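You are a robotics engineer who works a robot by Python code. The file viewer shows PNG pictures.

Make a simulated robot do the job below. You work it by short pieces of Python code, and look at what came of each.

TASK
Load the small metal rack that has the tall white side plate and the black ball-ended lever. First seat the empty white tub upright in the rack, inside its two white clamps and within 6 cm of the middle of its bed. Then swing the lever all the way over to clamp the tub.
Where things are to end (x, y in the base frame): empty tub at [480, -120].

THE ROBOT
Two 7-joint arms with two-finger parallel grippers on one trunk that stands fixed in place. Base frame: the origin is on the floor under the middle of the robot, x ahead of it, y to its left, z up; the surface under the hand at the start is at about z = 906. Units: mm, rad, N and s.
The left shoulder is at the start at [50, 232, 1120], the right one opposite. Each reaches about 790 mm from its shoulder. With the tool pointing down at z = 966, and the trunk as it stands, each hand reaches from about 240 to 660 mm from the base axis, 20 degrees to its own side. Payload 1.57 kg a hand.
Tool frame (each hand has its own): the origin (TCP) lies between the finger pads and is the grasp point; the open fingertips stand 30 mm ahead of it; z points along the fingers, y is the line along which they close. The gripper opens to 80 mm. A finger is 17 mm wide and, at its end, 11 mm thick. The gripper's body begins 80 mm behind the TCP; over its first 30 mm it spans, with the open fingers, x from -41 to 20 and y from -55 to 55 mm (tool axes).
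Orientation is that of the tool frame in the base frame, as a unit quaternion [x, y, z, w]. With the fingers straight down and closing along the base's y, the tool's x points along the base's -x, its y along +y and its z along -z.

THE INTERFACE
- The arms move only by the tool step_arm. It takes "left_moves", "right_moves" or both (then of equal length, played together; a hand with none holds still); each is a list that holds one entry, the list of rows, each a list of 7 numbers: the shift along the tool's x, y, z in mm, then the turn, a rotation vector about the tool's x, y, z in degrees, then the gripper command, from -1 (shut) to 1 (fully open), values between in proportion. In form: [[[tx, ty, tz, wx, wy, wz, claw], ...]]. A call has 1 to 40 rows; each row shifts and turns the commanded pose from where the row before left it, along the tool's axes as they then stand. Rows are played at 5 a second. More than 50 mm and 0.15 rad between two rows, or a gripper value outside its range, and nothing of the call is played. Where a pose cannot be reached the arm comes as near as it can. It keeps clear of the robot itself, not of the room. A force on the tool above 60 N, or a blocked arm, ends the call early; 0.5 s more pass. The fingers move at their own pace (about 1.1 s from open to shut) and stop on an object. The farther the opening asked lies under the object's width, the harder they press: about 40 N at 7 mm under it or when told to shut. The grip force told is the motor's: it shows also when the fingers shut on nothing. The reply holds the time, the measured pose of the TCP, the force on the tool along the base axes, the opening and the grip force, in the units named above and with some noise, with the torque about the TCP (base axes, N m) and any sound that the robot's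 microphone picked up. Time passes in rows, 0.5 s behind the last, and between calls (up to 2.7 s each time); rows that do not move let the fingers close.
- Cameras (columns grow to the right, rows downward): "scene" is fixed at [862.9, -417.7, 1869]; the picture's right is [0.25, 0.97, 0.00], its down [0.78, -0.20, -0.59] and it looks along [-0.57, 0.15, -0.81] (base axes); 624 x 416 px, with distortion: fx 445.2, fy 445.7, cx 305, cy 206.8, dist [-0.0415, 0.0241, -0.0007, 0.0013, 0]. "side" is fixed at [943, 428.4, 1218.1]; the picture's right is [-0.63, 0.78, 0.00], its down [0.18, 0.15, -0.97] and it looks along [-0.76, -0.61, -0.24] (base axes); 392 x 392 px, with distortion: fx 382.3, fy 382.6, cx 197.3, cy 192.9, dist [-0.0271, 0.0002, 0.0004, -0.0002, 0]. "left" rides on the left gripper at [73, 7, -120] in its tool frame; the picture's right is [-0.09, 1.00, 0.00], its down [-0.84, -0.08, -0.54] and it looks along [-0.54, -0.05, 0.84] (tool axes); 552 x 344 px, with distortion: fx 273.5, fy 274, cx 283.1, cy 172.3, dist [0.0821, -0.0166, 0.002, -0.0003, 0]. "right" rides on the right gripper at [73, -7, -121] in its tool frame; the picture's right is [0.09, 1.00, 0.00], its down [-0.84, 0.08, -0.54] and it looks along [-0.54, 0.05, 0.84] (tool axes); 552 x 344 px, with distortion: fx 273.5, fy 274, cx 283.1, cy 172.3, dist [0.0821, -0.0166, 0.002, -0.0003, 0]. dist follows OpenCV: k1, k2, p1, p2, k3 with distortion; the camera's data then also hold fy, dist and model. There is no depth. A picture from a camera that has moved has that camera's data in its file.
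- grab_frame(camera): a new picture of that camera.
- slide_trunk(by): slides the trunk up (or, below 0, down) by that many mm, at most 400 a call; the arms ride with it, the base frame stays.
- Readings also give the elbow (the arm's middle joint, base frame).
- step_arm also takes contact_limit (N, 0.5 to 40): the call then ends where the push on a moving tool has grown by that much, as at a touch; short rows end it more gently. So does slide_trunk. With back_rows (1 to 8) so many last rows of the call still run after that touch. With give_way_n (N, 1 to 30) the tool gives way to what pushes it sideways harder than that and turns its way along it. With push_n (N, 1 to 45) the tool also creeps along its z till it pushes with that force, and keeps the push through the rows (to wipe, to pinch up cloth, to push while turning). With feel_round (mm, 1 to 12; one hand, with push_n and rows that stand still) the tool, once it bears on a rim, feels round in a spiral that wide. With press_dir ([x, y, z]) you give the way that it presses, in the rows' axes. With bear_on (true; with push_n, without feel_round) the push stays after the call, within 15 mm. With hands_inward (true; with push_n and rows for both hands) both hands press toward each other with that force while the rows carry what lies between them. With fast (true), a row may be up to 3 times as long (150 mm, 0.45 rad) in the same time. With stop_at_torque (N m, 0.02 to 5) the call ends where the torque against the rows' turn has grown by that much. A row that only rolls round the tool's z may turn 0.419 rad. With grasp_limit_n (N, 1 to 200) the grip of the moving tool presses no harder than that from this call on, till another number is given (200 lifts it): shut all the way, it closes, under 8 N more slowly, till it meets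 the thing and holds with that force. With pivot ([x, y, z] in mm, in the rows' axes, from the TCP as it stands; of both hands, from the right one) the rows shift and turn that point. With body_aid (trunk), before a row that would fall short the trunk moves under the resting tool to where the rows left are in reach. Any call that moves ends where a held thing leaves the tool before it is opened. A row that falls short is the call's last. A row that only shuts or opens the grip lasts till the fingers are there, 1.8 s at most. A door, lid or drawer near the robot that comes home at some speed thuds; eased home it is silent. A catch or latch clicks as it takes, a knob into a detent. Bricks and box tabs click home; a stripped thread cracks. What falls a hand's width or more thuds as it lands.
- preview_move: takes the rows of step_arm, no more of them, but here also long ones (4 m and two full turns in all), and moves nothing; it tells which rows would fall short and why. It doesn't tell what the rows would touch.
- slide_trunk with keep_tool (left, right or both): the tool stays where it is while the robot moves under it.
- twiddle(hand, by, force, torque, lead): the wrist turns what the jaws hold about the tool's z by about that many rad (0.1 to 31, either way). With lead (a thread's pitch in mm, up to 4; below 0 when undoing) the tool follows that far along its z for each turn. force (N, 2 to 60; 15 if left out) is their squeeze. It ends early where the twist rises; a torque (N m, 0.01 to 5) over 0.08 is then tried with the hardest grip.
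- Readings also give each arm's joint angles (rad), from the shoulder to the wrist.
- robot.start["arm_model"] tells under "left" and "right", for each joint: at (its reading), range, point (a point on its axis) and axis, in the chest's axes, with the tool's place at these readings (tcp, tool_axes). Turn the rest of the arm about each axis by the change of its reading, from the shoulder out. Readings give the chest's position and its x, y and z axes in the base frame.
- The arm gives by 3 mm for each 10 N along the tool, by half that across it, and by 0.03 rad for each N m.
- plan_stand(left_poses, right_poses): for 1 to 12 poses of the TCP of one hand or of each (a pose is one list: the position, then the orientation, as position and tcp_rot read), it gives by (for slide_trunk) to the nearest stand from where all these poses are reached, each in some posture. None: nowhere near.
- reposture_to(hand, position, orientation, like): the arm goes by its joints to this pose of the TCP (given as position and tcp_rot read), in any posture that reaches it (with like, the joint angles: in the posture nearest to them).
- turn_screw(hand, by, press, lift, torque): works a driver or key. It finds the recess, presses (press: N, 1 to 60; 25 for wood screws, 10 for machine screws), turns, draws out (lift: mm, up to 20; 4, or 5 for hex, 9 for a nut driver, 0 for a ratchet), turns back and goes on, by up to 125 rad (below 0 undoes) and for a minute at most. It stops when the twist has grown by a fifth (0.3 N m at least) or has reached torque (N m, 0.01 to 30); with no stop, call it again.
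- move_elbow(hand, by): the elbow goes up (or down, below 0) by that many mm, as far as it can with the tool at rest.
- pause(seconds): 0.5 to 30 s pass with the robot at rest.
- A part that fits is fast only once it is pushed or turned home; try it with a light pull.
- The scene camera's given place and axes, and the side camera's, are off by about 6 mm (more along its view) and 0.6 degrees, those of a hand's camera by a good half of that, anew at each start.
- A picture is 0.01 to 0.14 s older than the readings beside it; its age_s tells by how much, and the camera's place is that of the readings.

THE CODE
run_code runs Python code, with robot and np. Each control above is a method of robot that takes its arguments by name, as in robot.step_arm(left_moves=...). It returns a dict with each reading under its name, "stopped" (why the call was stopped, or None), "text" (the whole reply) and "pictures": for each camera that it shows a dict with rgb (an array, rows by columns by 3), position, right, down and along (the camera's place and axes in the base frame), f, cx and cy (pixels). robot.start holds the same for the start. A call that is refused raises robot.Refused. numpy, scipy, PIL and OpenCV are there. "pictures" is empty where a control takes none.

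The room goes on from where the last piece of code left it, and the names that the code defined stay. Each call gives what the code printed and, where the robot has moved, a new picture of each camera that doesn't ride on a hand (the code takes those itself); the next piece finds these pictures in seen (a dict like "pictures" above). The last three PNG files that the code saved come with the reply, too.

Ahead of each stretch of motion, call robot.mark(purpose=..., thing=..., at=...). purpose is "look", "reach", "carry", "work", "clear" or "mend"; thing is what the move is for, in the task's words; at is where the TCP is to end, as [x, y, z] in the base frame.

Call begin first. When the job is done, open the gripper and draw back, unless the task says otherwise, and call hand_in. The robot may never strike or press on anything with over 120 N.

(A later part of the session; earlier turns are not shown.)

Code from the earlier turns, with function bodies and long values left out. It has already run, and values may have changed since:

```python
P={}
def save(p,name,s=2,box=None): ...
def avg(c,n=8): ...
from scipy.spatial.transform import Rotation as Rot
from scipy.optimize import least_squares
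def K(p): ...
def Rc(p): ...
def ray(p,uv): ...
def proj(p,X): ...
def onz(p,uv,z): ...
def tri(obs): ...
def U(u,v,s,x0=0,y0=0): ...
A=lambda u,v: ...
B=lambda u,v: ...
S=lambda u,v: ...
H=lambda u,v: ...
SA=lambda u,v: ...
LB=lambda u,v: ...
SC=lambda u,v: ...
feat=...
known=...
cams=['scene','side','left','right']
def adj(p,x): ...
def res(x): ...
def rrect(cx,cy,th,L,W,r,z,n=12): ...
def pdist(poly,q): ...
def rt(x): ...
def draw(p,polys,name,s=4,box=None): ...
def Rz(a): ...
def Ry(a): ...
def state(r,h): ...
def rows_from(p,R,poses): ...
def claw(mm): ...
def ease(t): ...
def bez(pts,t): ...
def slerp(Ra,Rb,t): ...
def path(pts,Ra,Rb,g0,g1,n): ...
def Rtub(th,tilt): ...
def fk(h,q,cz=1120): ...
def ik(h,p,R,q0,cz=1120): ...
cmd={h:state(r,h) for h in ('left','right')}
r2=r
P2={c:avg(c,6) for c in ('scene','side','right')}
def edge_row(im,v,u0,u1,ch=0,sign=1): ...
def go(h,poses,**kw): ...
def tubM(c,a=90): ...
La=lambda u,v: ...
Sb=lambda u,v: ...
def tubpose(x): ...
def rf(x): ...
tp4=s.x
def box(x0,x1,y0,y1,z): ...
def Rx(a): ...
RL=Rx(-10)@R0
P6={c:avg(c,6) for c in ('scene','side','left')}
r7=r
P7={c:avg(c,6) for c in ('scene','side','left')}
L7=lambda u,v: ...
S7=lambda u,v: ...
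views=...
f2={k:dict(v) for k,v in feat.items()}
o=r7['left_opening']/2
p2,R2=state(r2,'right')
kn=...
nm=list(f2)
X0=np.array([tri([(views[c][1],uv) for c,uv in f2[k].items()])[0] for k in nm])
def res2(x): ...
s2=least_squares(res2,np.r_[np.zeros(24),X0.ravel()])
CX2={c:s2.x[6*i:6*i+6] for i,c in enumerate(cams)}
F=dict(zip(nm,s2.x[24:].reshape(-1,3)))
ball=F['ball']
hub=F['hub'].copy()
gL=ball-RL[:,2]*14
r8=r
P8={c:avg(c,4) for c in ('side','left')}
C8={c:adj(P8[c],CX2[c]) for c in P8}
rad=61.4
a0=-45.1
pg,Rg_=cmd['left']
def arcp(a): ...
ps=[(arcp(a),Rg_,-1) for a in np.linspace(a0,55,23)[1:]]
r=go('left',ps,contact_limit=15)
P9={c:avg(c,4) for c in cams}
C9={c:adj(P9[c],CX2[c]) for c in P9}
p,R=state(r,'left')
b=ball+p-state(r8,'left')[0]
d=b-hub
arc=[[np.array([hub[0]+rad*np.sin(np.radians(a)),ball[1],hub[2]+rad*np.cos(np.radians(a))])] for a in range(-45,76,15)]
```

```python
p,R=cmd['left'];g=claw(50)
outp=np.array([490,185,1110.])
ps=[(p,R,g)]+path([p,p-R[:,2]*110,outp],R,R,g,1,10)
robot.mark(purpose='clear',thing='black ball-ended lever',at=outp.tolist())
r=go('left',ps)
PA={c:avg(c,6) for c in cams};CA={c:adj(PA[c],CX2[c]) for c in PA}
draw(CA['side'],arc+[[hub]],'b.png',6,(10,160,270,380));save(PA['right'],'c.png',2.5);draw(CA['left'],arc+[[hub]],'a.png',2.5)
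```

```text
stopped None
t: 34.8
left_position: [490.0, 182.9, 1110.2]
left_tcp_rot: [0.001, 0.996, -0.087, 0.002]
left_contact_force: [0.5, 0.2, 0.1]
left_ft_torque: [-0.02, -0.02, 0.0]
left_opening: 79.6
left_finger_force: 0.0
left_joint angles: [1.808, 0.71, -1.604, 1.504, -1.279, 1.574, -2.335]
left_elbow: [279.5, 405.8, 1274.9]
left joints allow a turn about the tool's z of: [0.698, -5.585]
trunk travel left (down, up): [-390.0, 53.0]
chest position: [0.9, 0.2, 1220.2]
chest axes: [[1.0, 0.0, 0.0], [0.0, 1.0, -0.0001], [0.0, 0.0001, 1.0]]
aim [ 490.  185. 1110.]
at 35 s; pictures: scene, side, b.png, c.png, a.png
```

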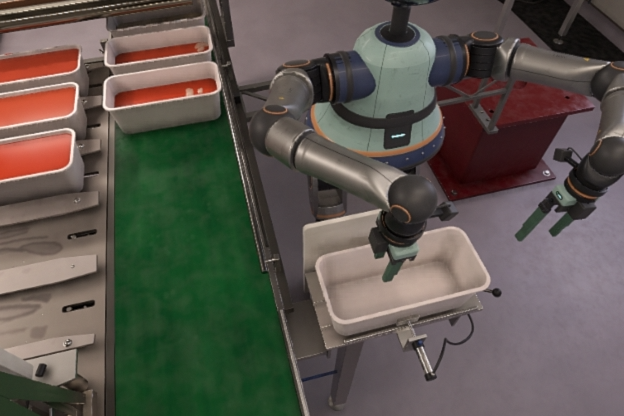

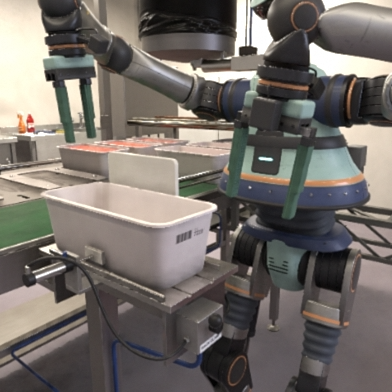

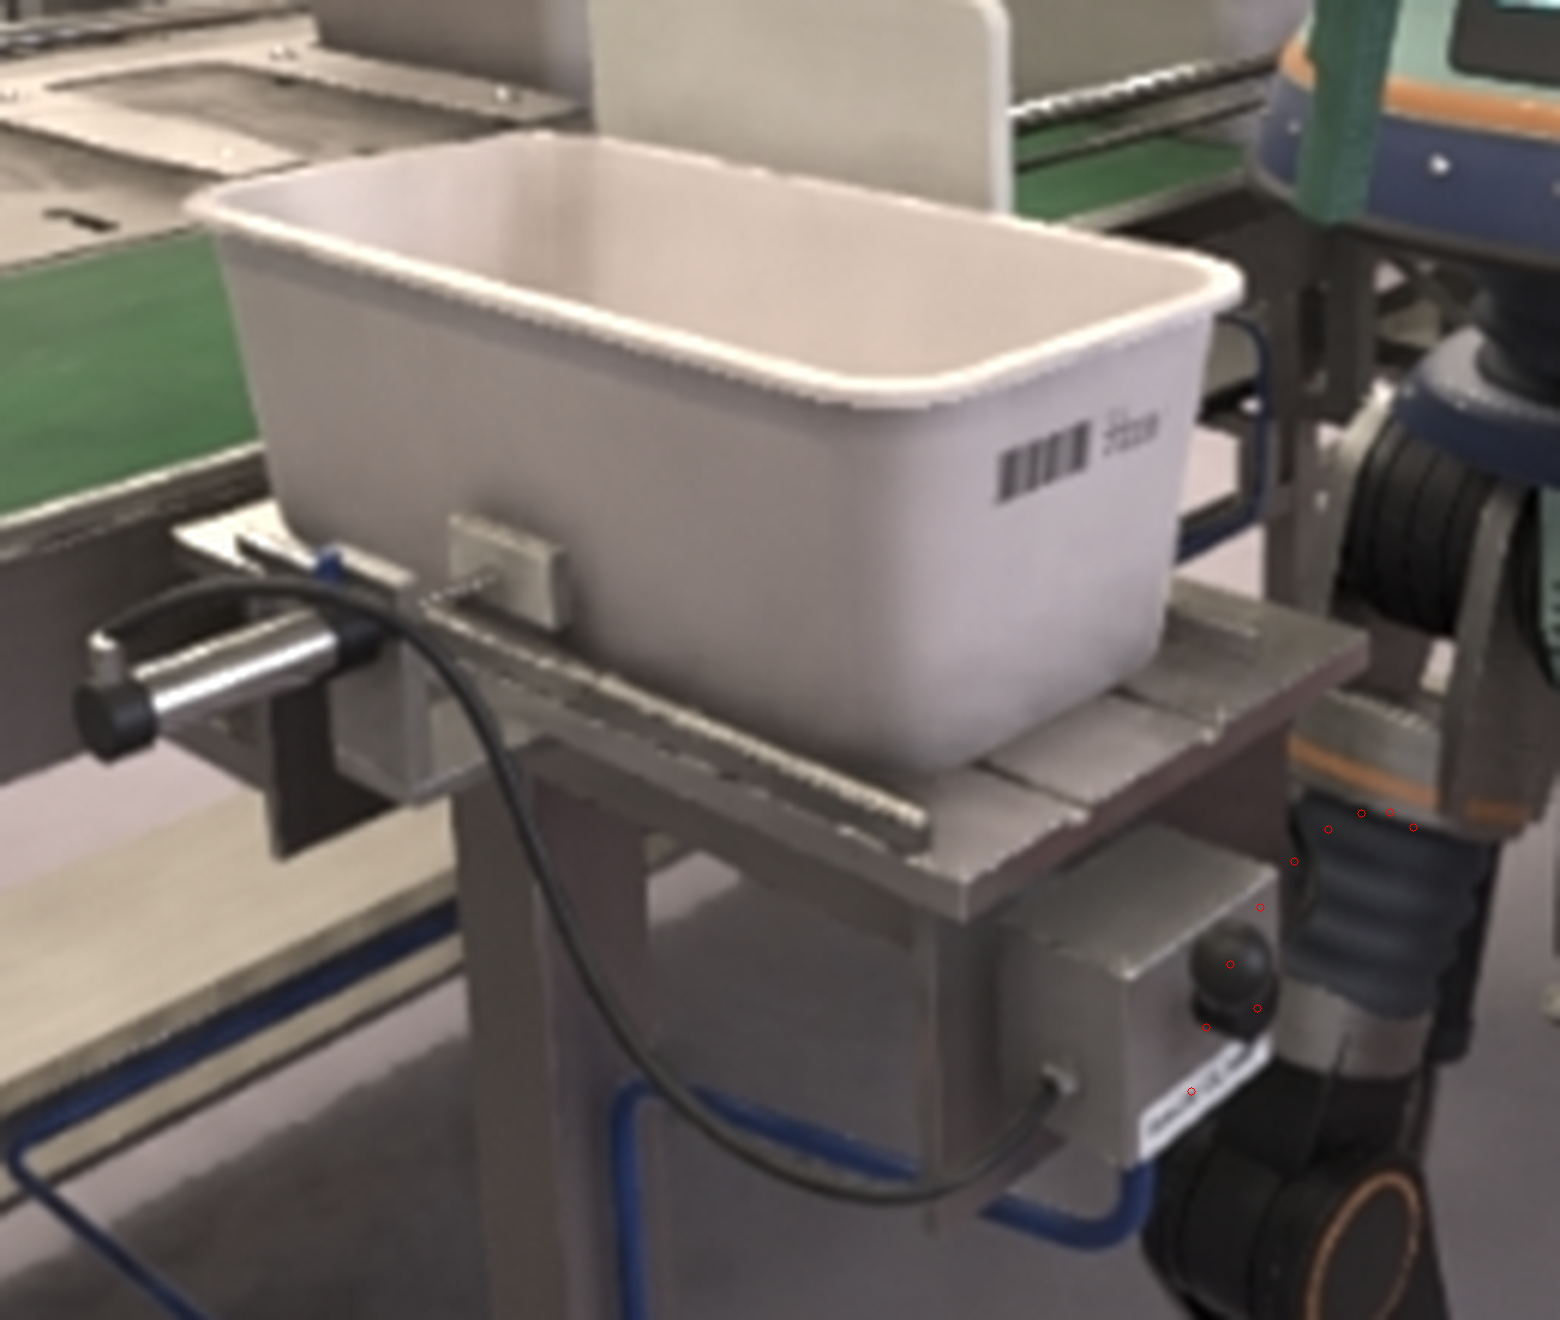

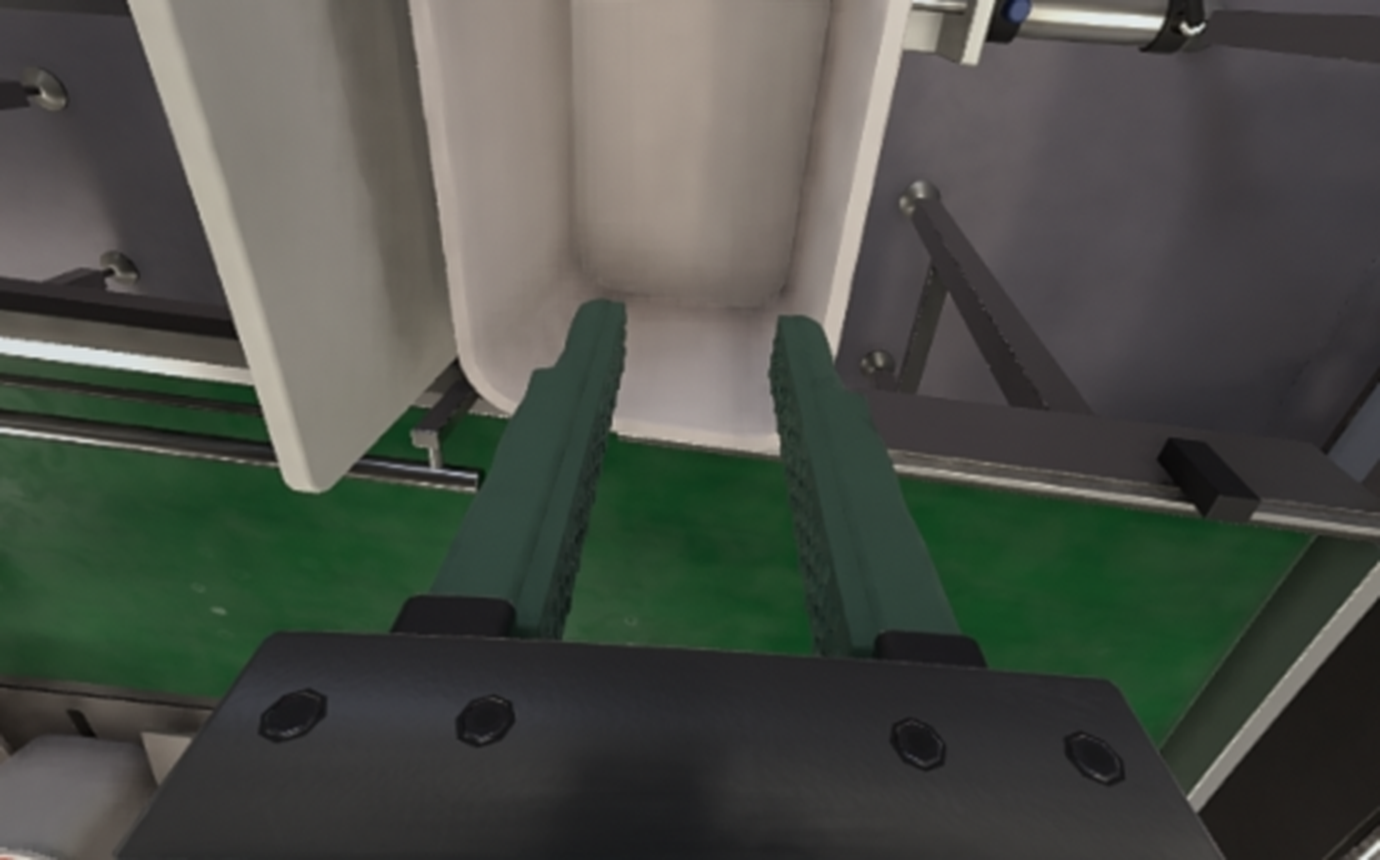

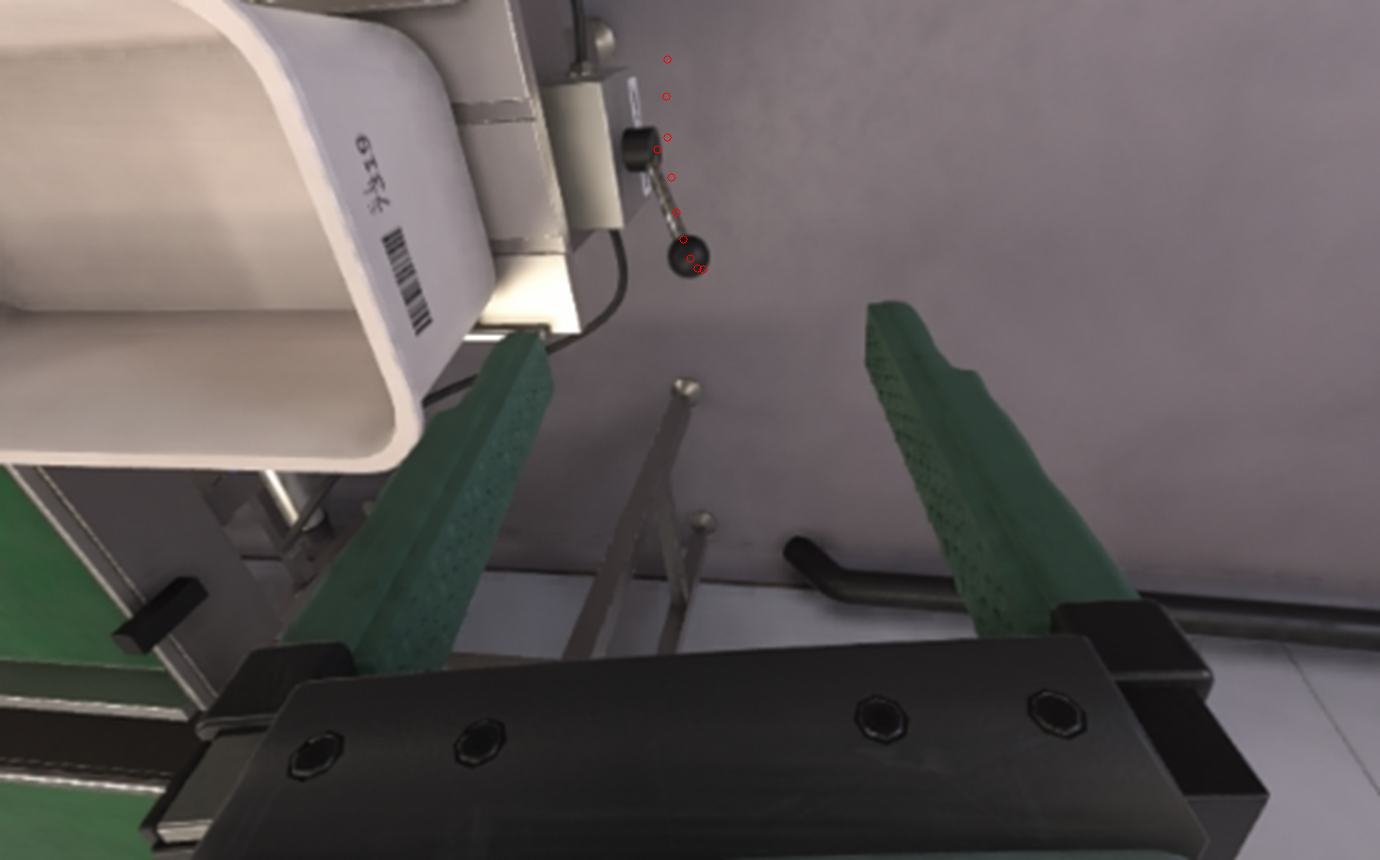

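```python
Sd=lambda u,v:U(u,v,6,10,160)
ob={'scene':[A(*p) for p in [(280,385),(500,335),(900,241),(1025,215),(1110,255),(1190,395),(1262,540),(1220,600),(900,680),(600,757),(390,805),(310,768),(255,600),(211,460)]],
'side':[Sd(*p) for p in [(186,205),(350,165),(545,133),(800,177),(1100,236),(1242,280),(1100,338),(890,394),(700,355),(400,270)]],
'left':[H(*p) for p in [(100,465),(300,471),(422,425),(365,270),(300,110)]],
'right':[H(*p) for p in [(409,5),(432,180),(455,340),(650,437),(750,449),(845,320),(880,150),(910,5)]]}
def rf2(x):
    Mr,_=tubpose(np.r_[x,tp4[6:]]);return [pdist(proj(CA[c],Mr[((Mr-CA[c]['position'])@CA[c]['along'])/np.linalg.norm(Mr-CA[c]['position'],axis=1)>.55]),q) for c,L in ob.items() for q in L]
s=least_squares(rf2,[480,-117,919,0,0,0]);print(s.x,np.abs(s.fun).max())
draw(CA['scene'],tubpose(np.r_[s.x,tp4[6:]]),'a.png',2.5)
```

```text
[460.2 -29.5 953.9  -0.   12.4  11.3] 91.5414313781723
at 35 s; pictures: a.png
```

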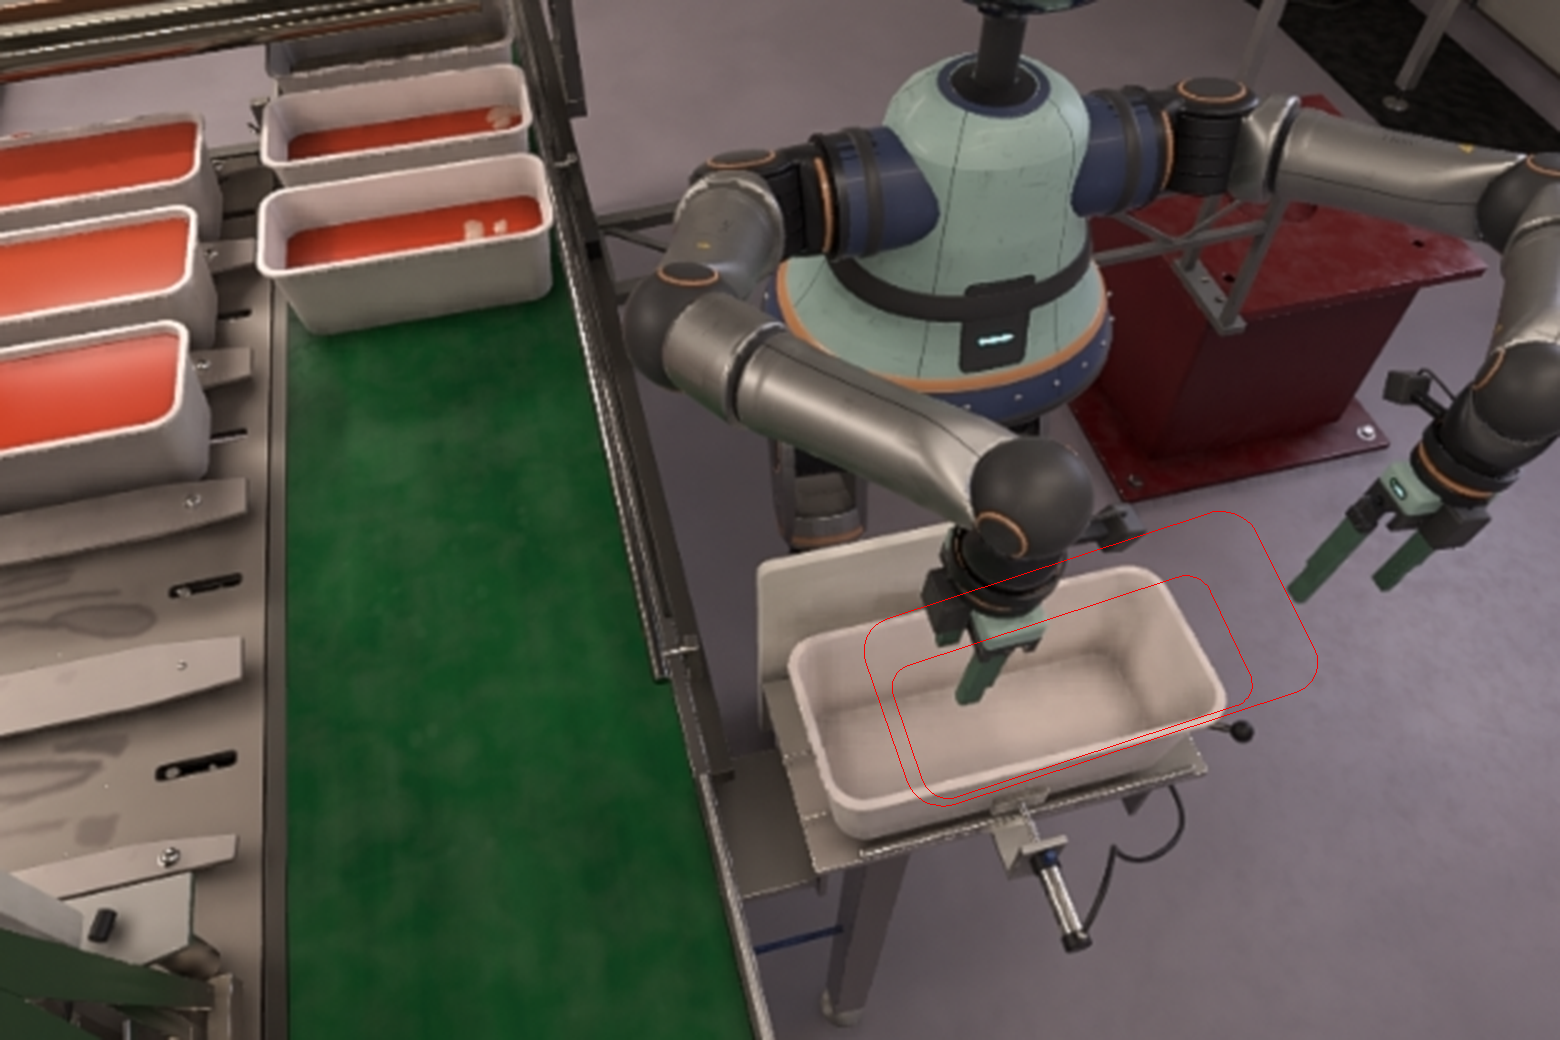

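```python
rim2=rrect(0,0,90,*tp4[6:9],0)[:,:2]
def rf3(x):
    Rr=Rot.from_euler('zyx',x[3:6],degrees=True).as_matrix();out=[]
    for c,L in ob.items():
        for q in L:
            o,d=ray(CA[c],q);o=Rr.T@(o-x[:3]);d=Rr.T@d;X=o+d*(tp4[9]-o[2])/d[2];out.append(pdist(rim2,X[:2])*abs(d[2]))
    return out
s=least_squares(rf3,[480,-117,919,0,0,0]);print(s.x,np.abs(s.fun).max())
M=tubpose(np.r_[s.x,tp4[6:]]);draw(CA['scene'],M,'a.png',6,(280,190,510,400));draw(CA['side'],M,'b.png',6,(10,160,270,380))
```

```text
[ 481.4 -115.1  924.4    0.3   -0.9    0. ] 1.5328565840099855
at 35 s; pictures: a.png, b.png
```

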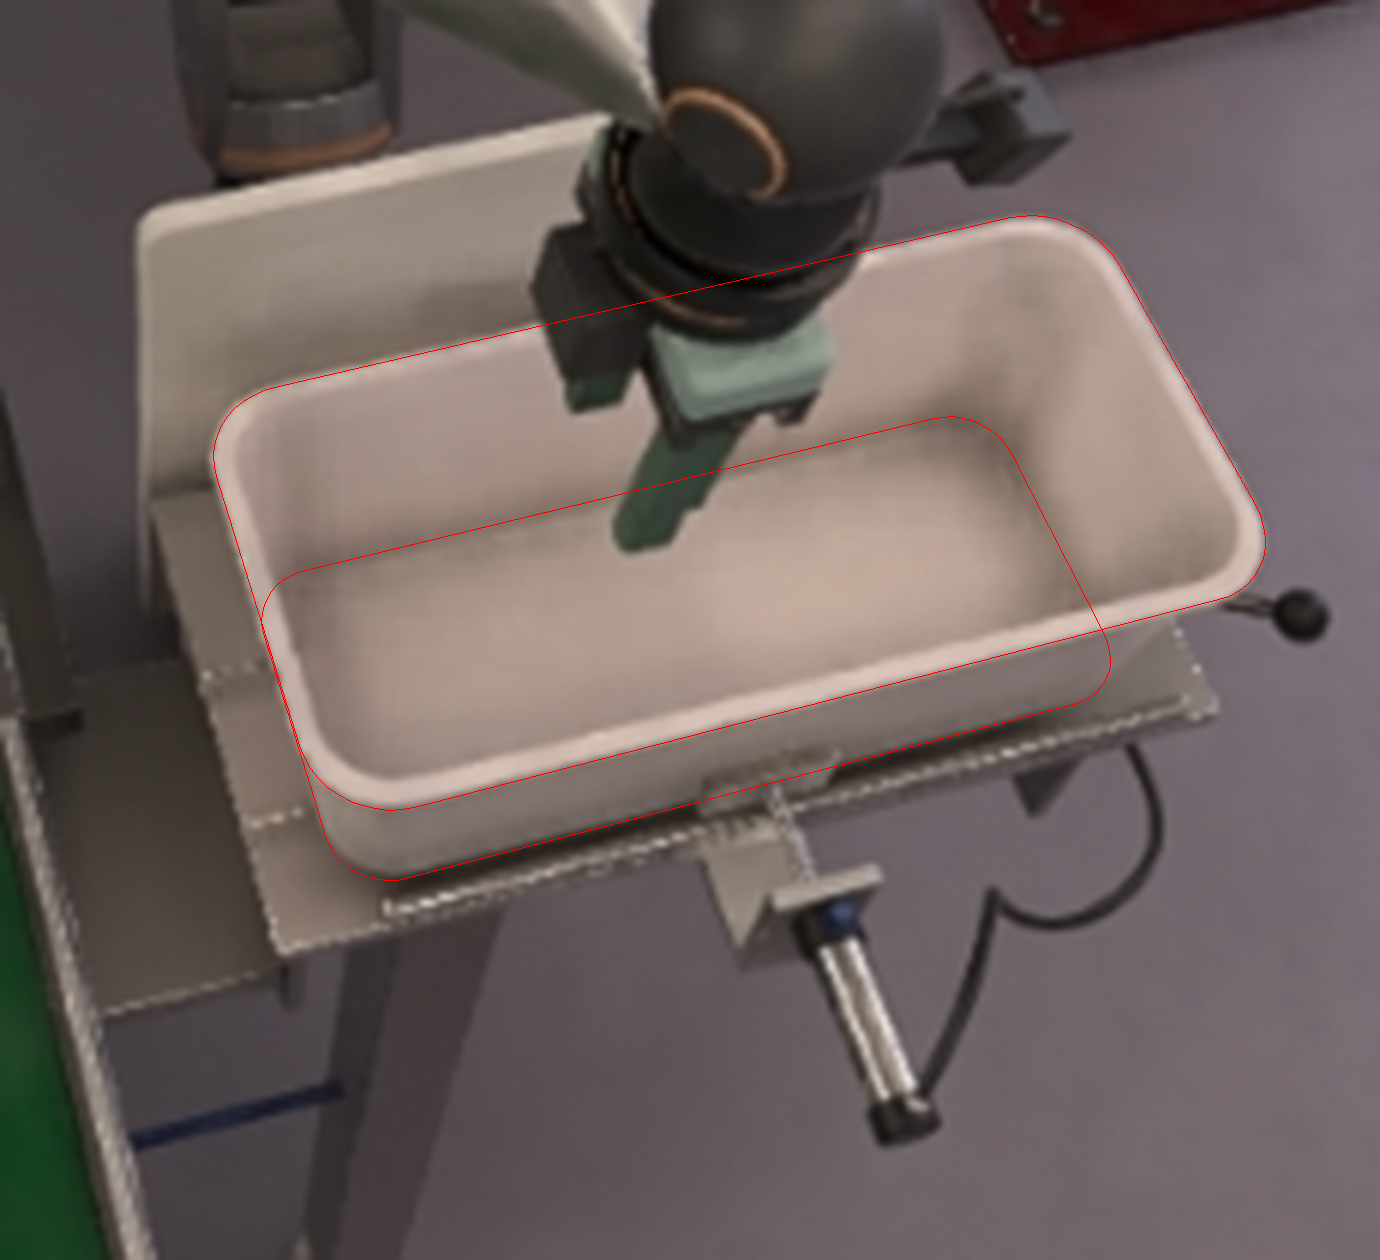

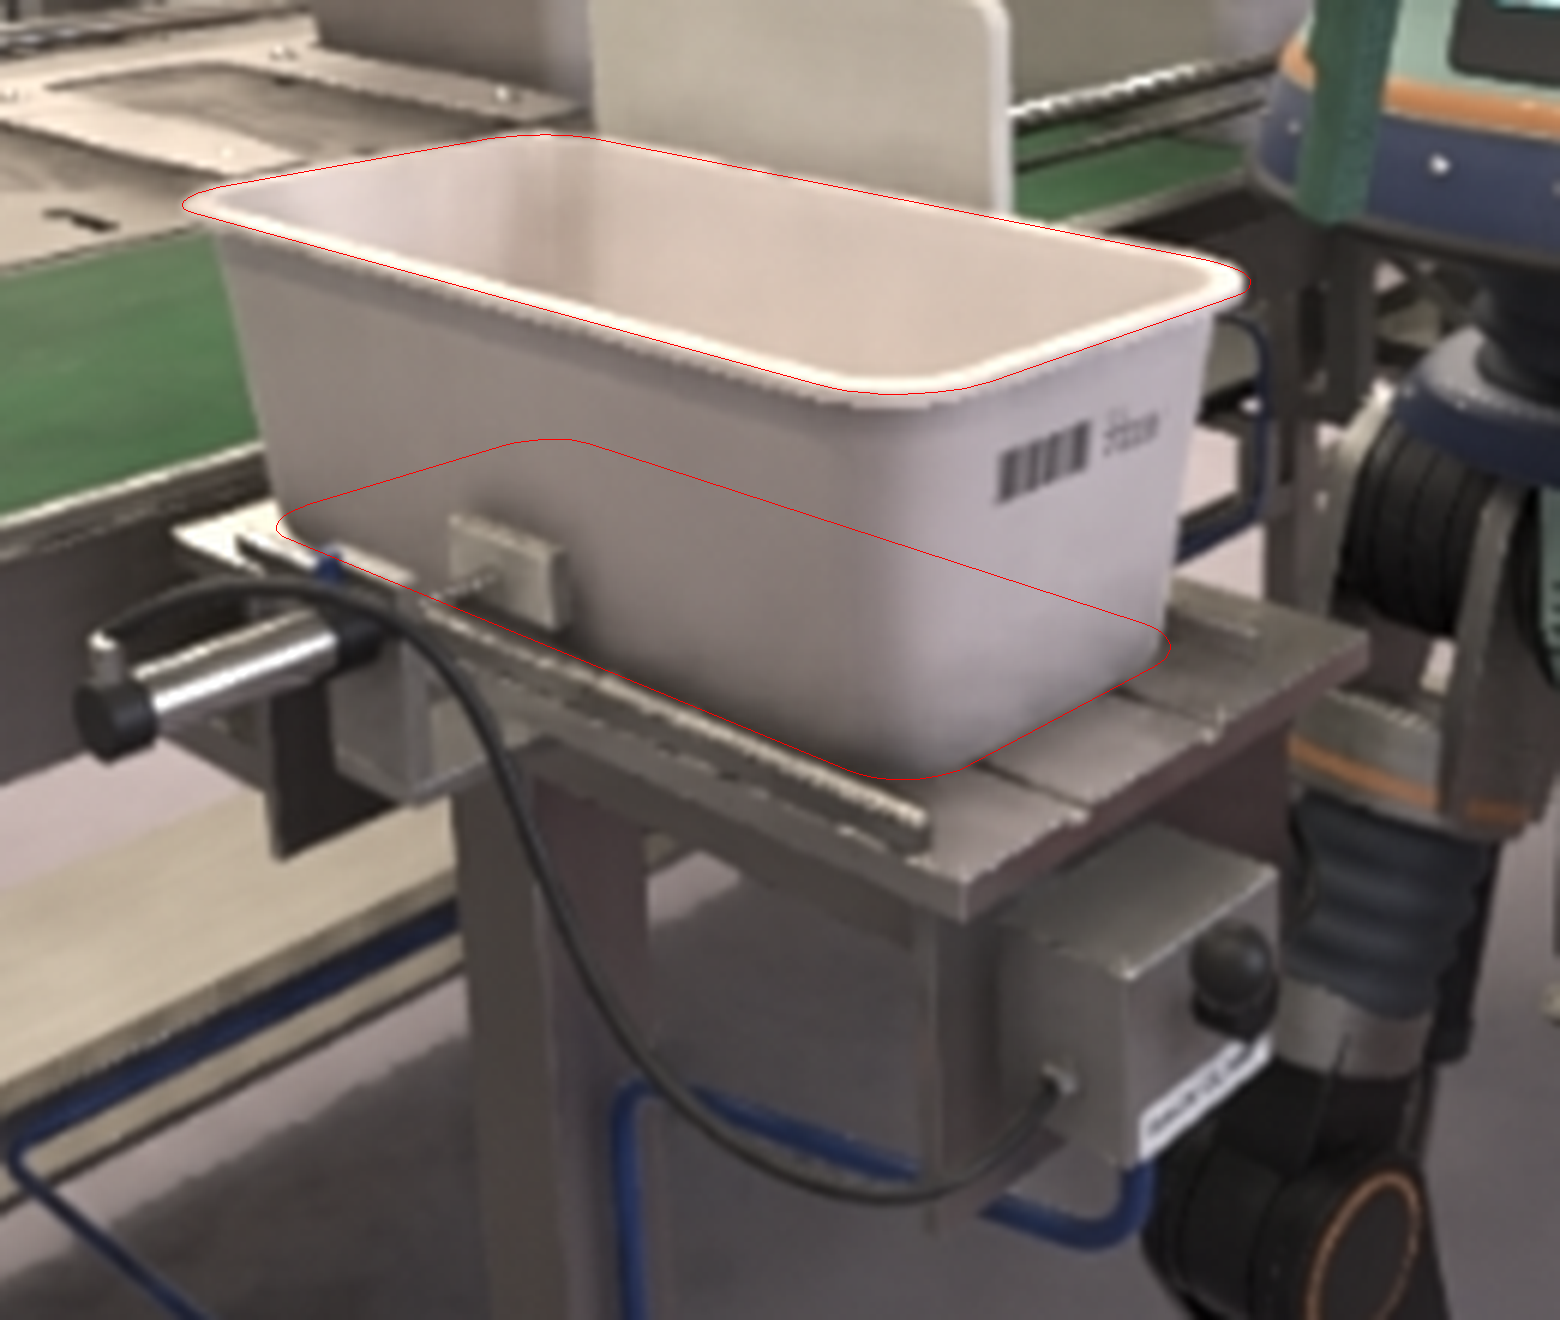

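Request:
hand_in()

```text
Handed in.
```

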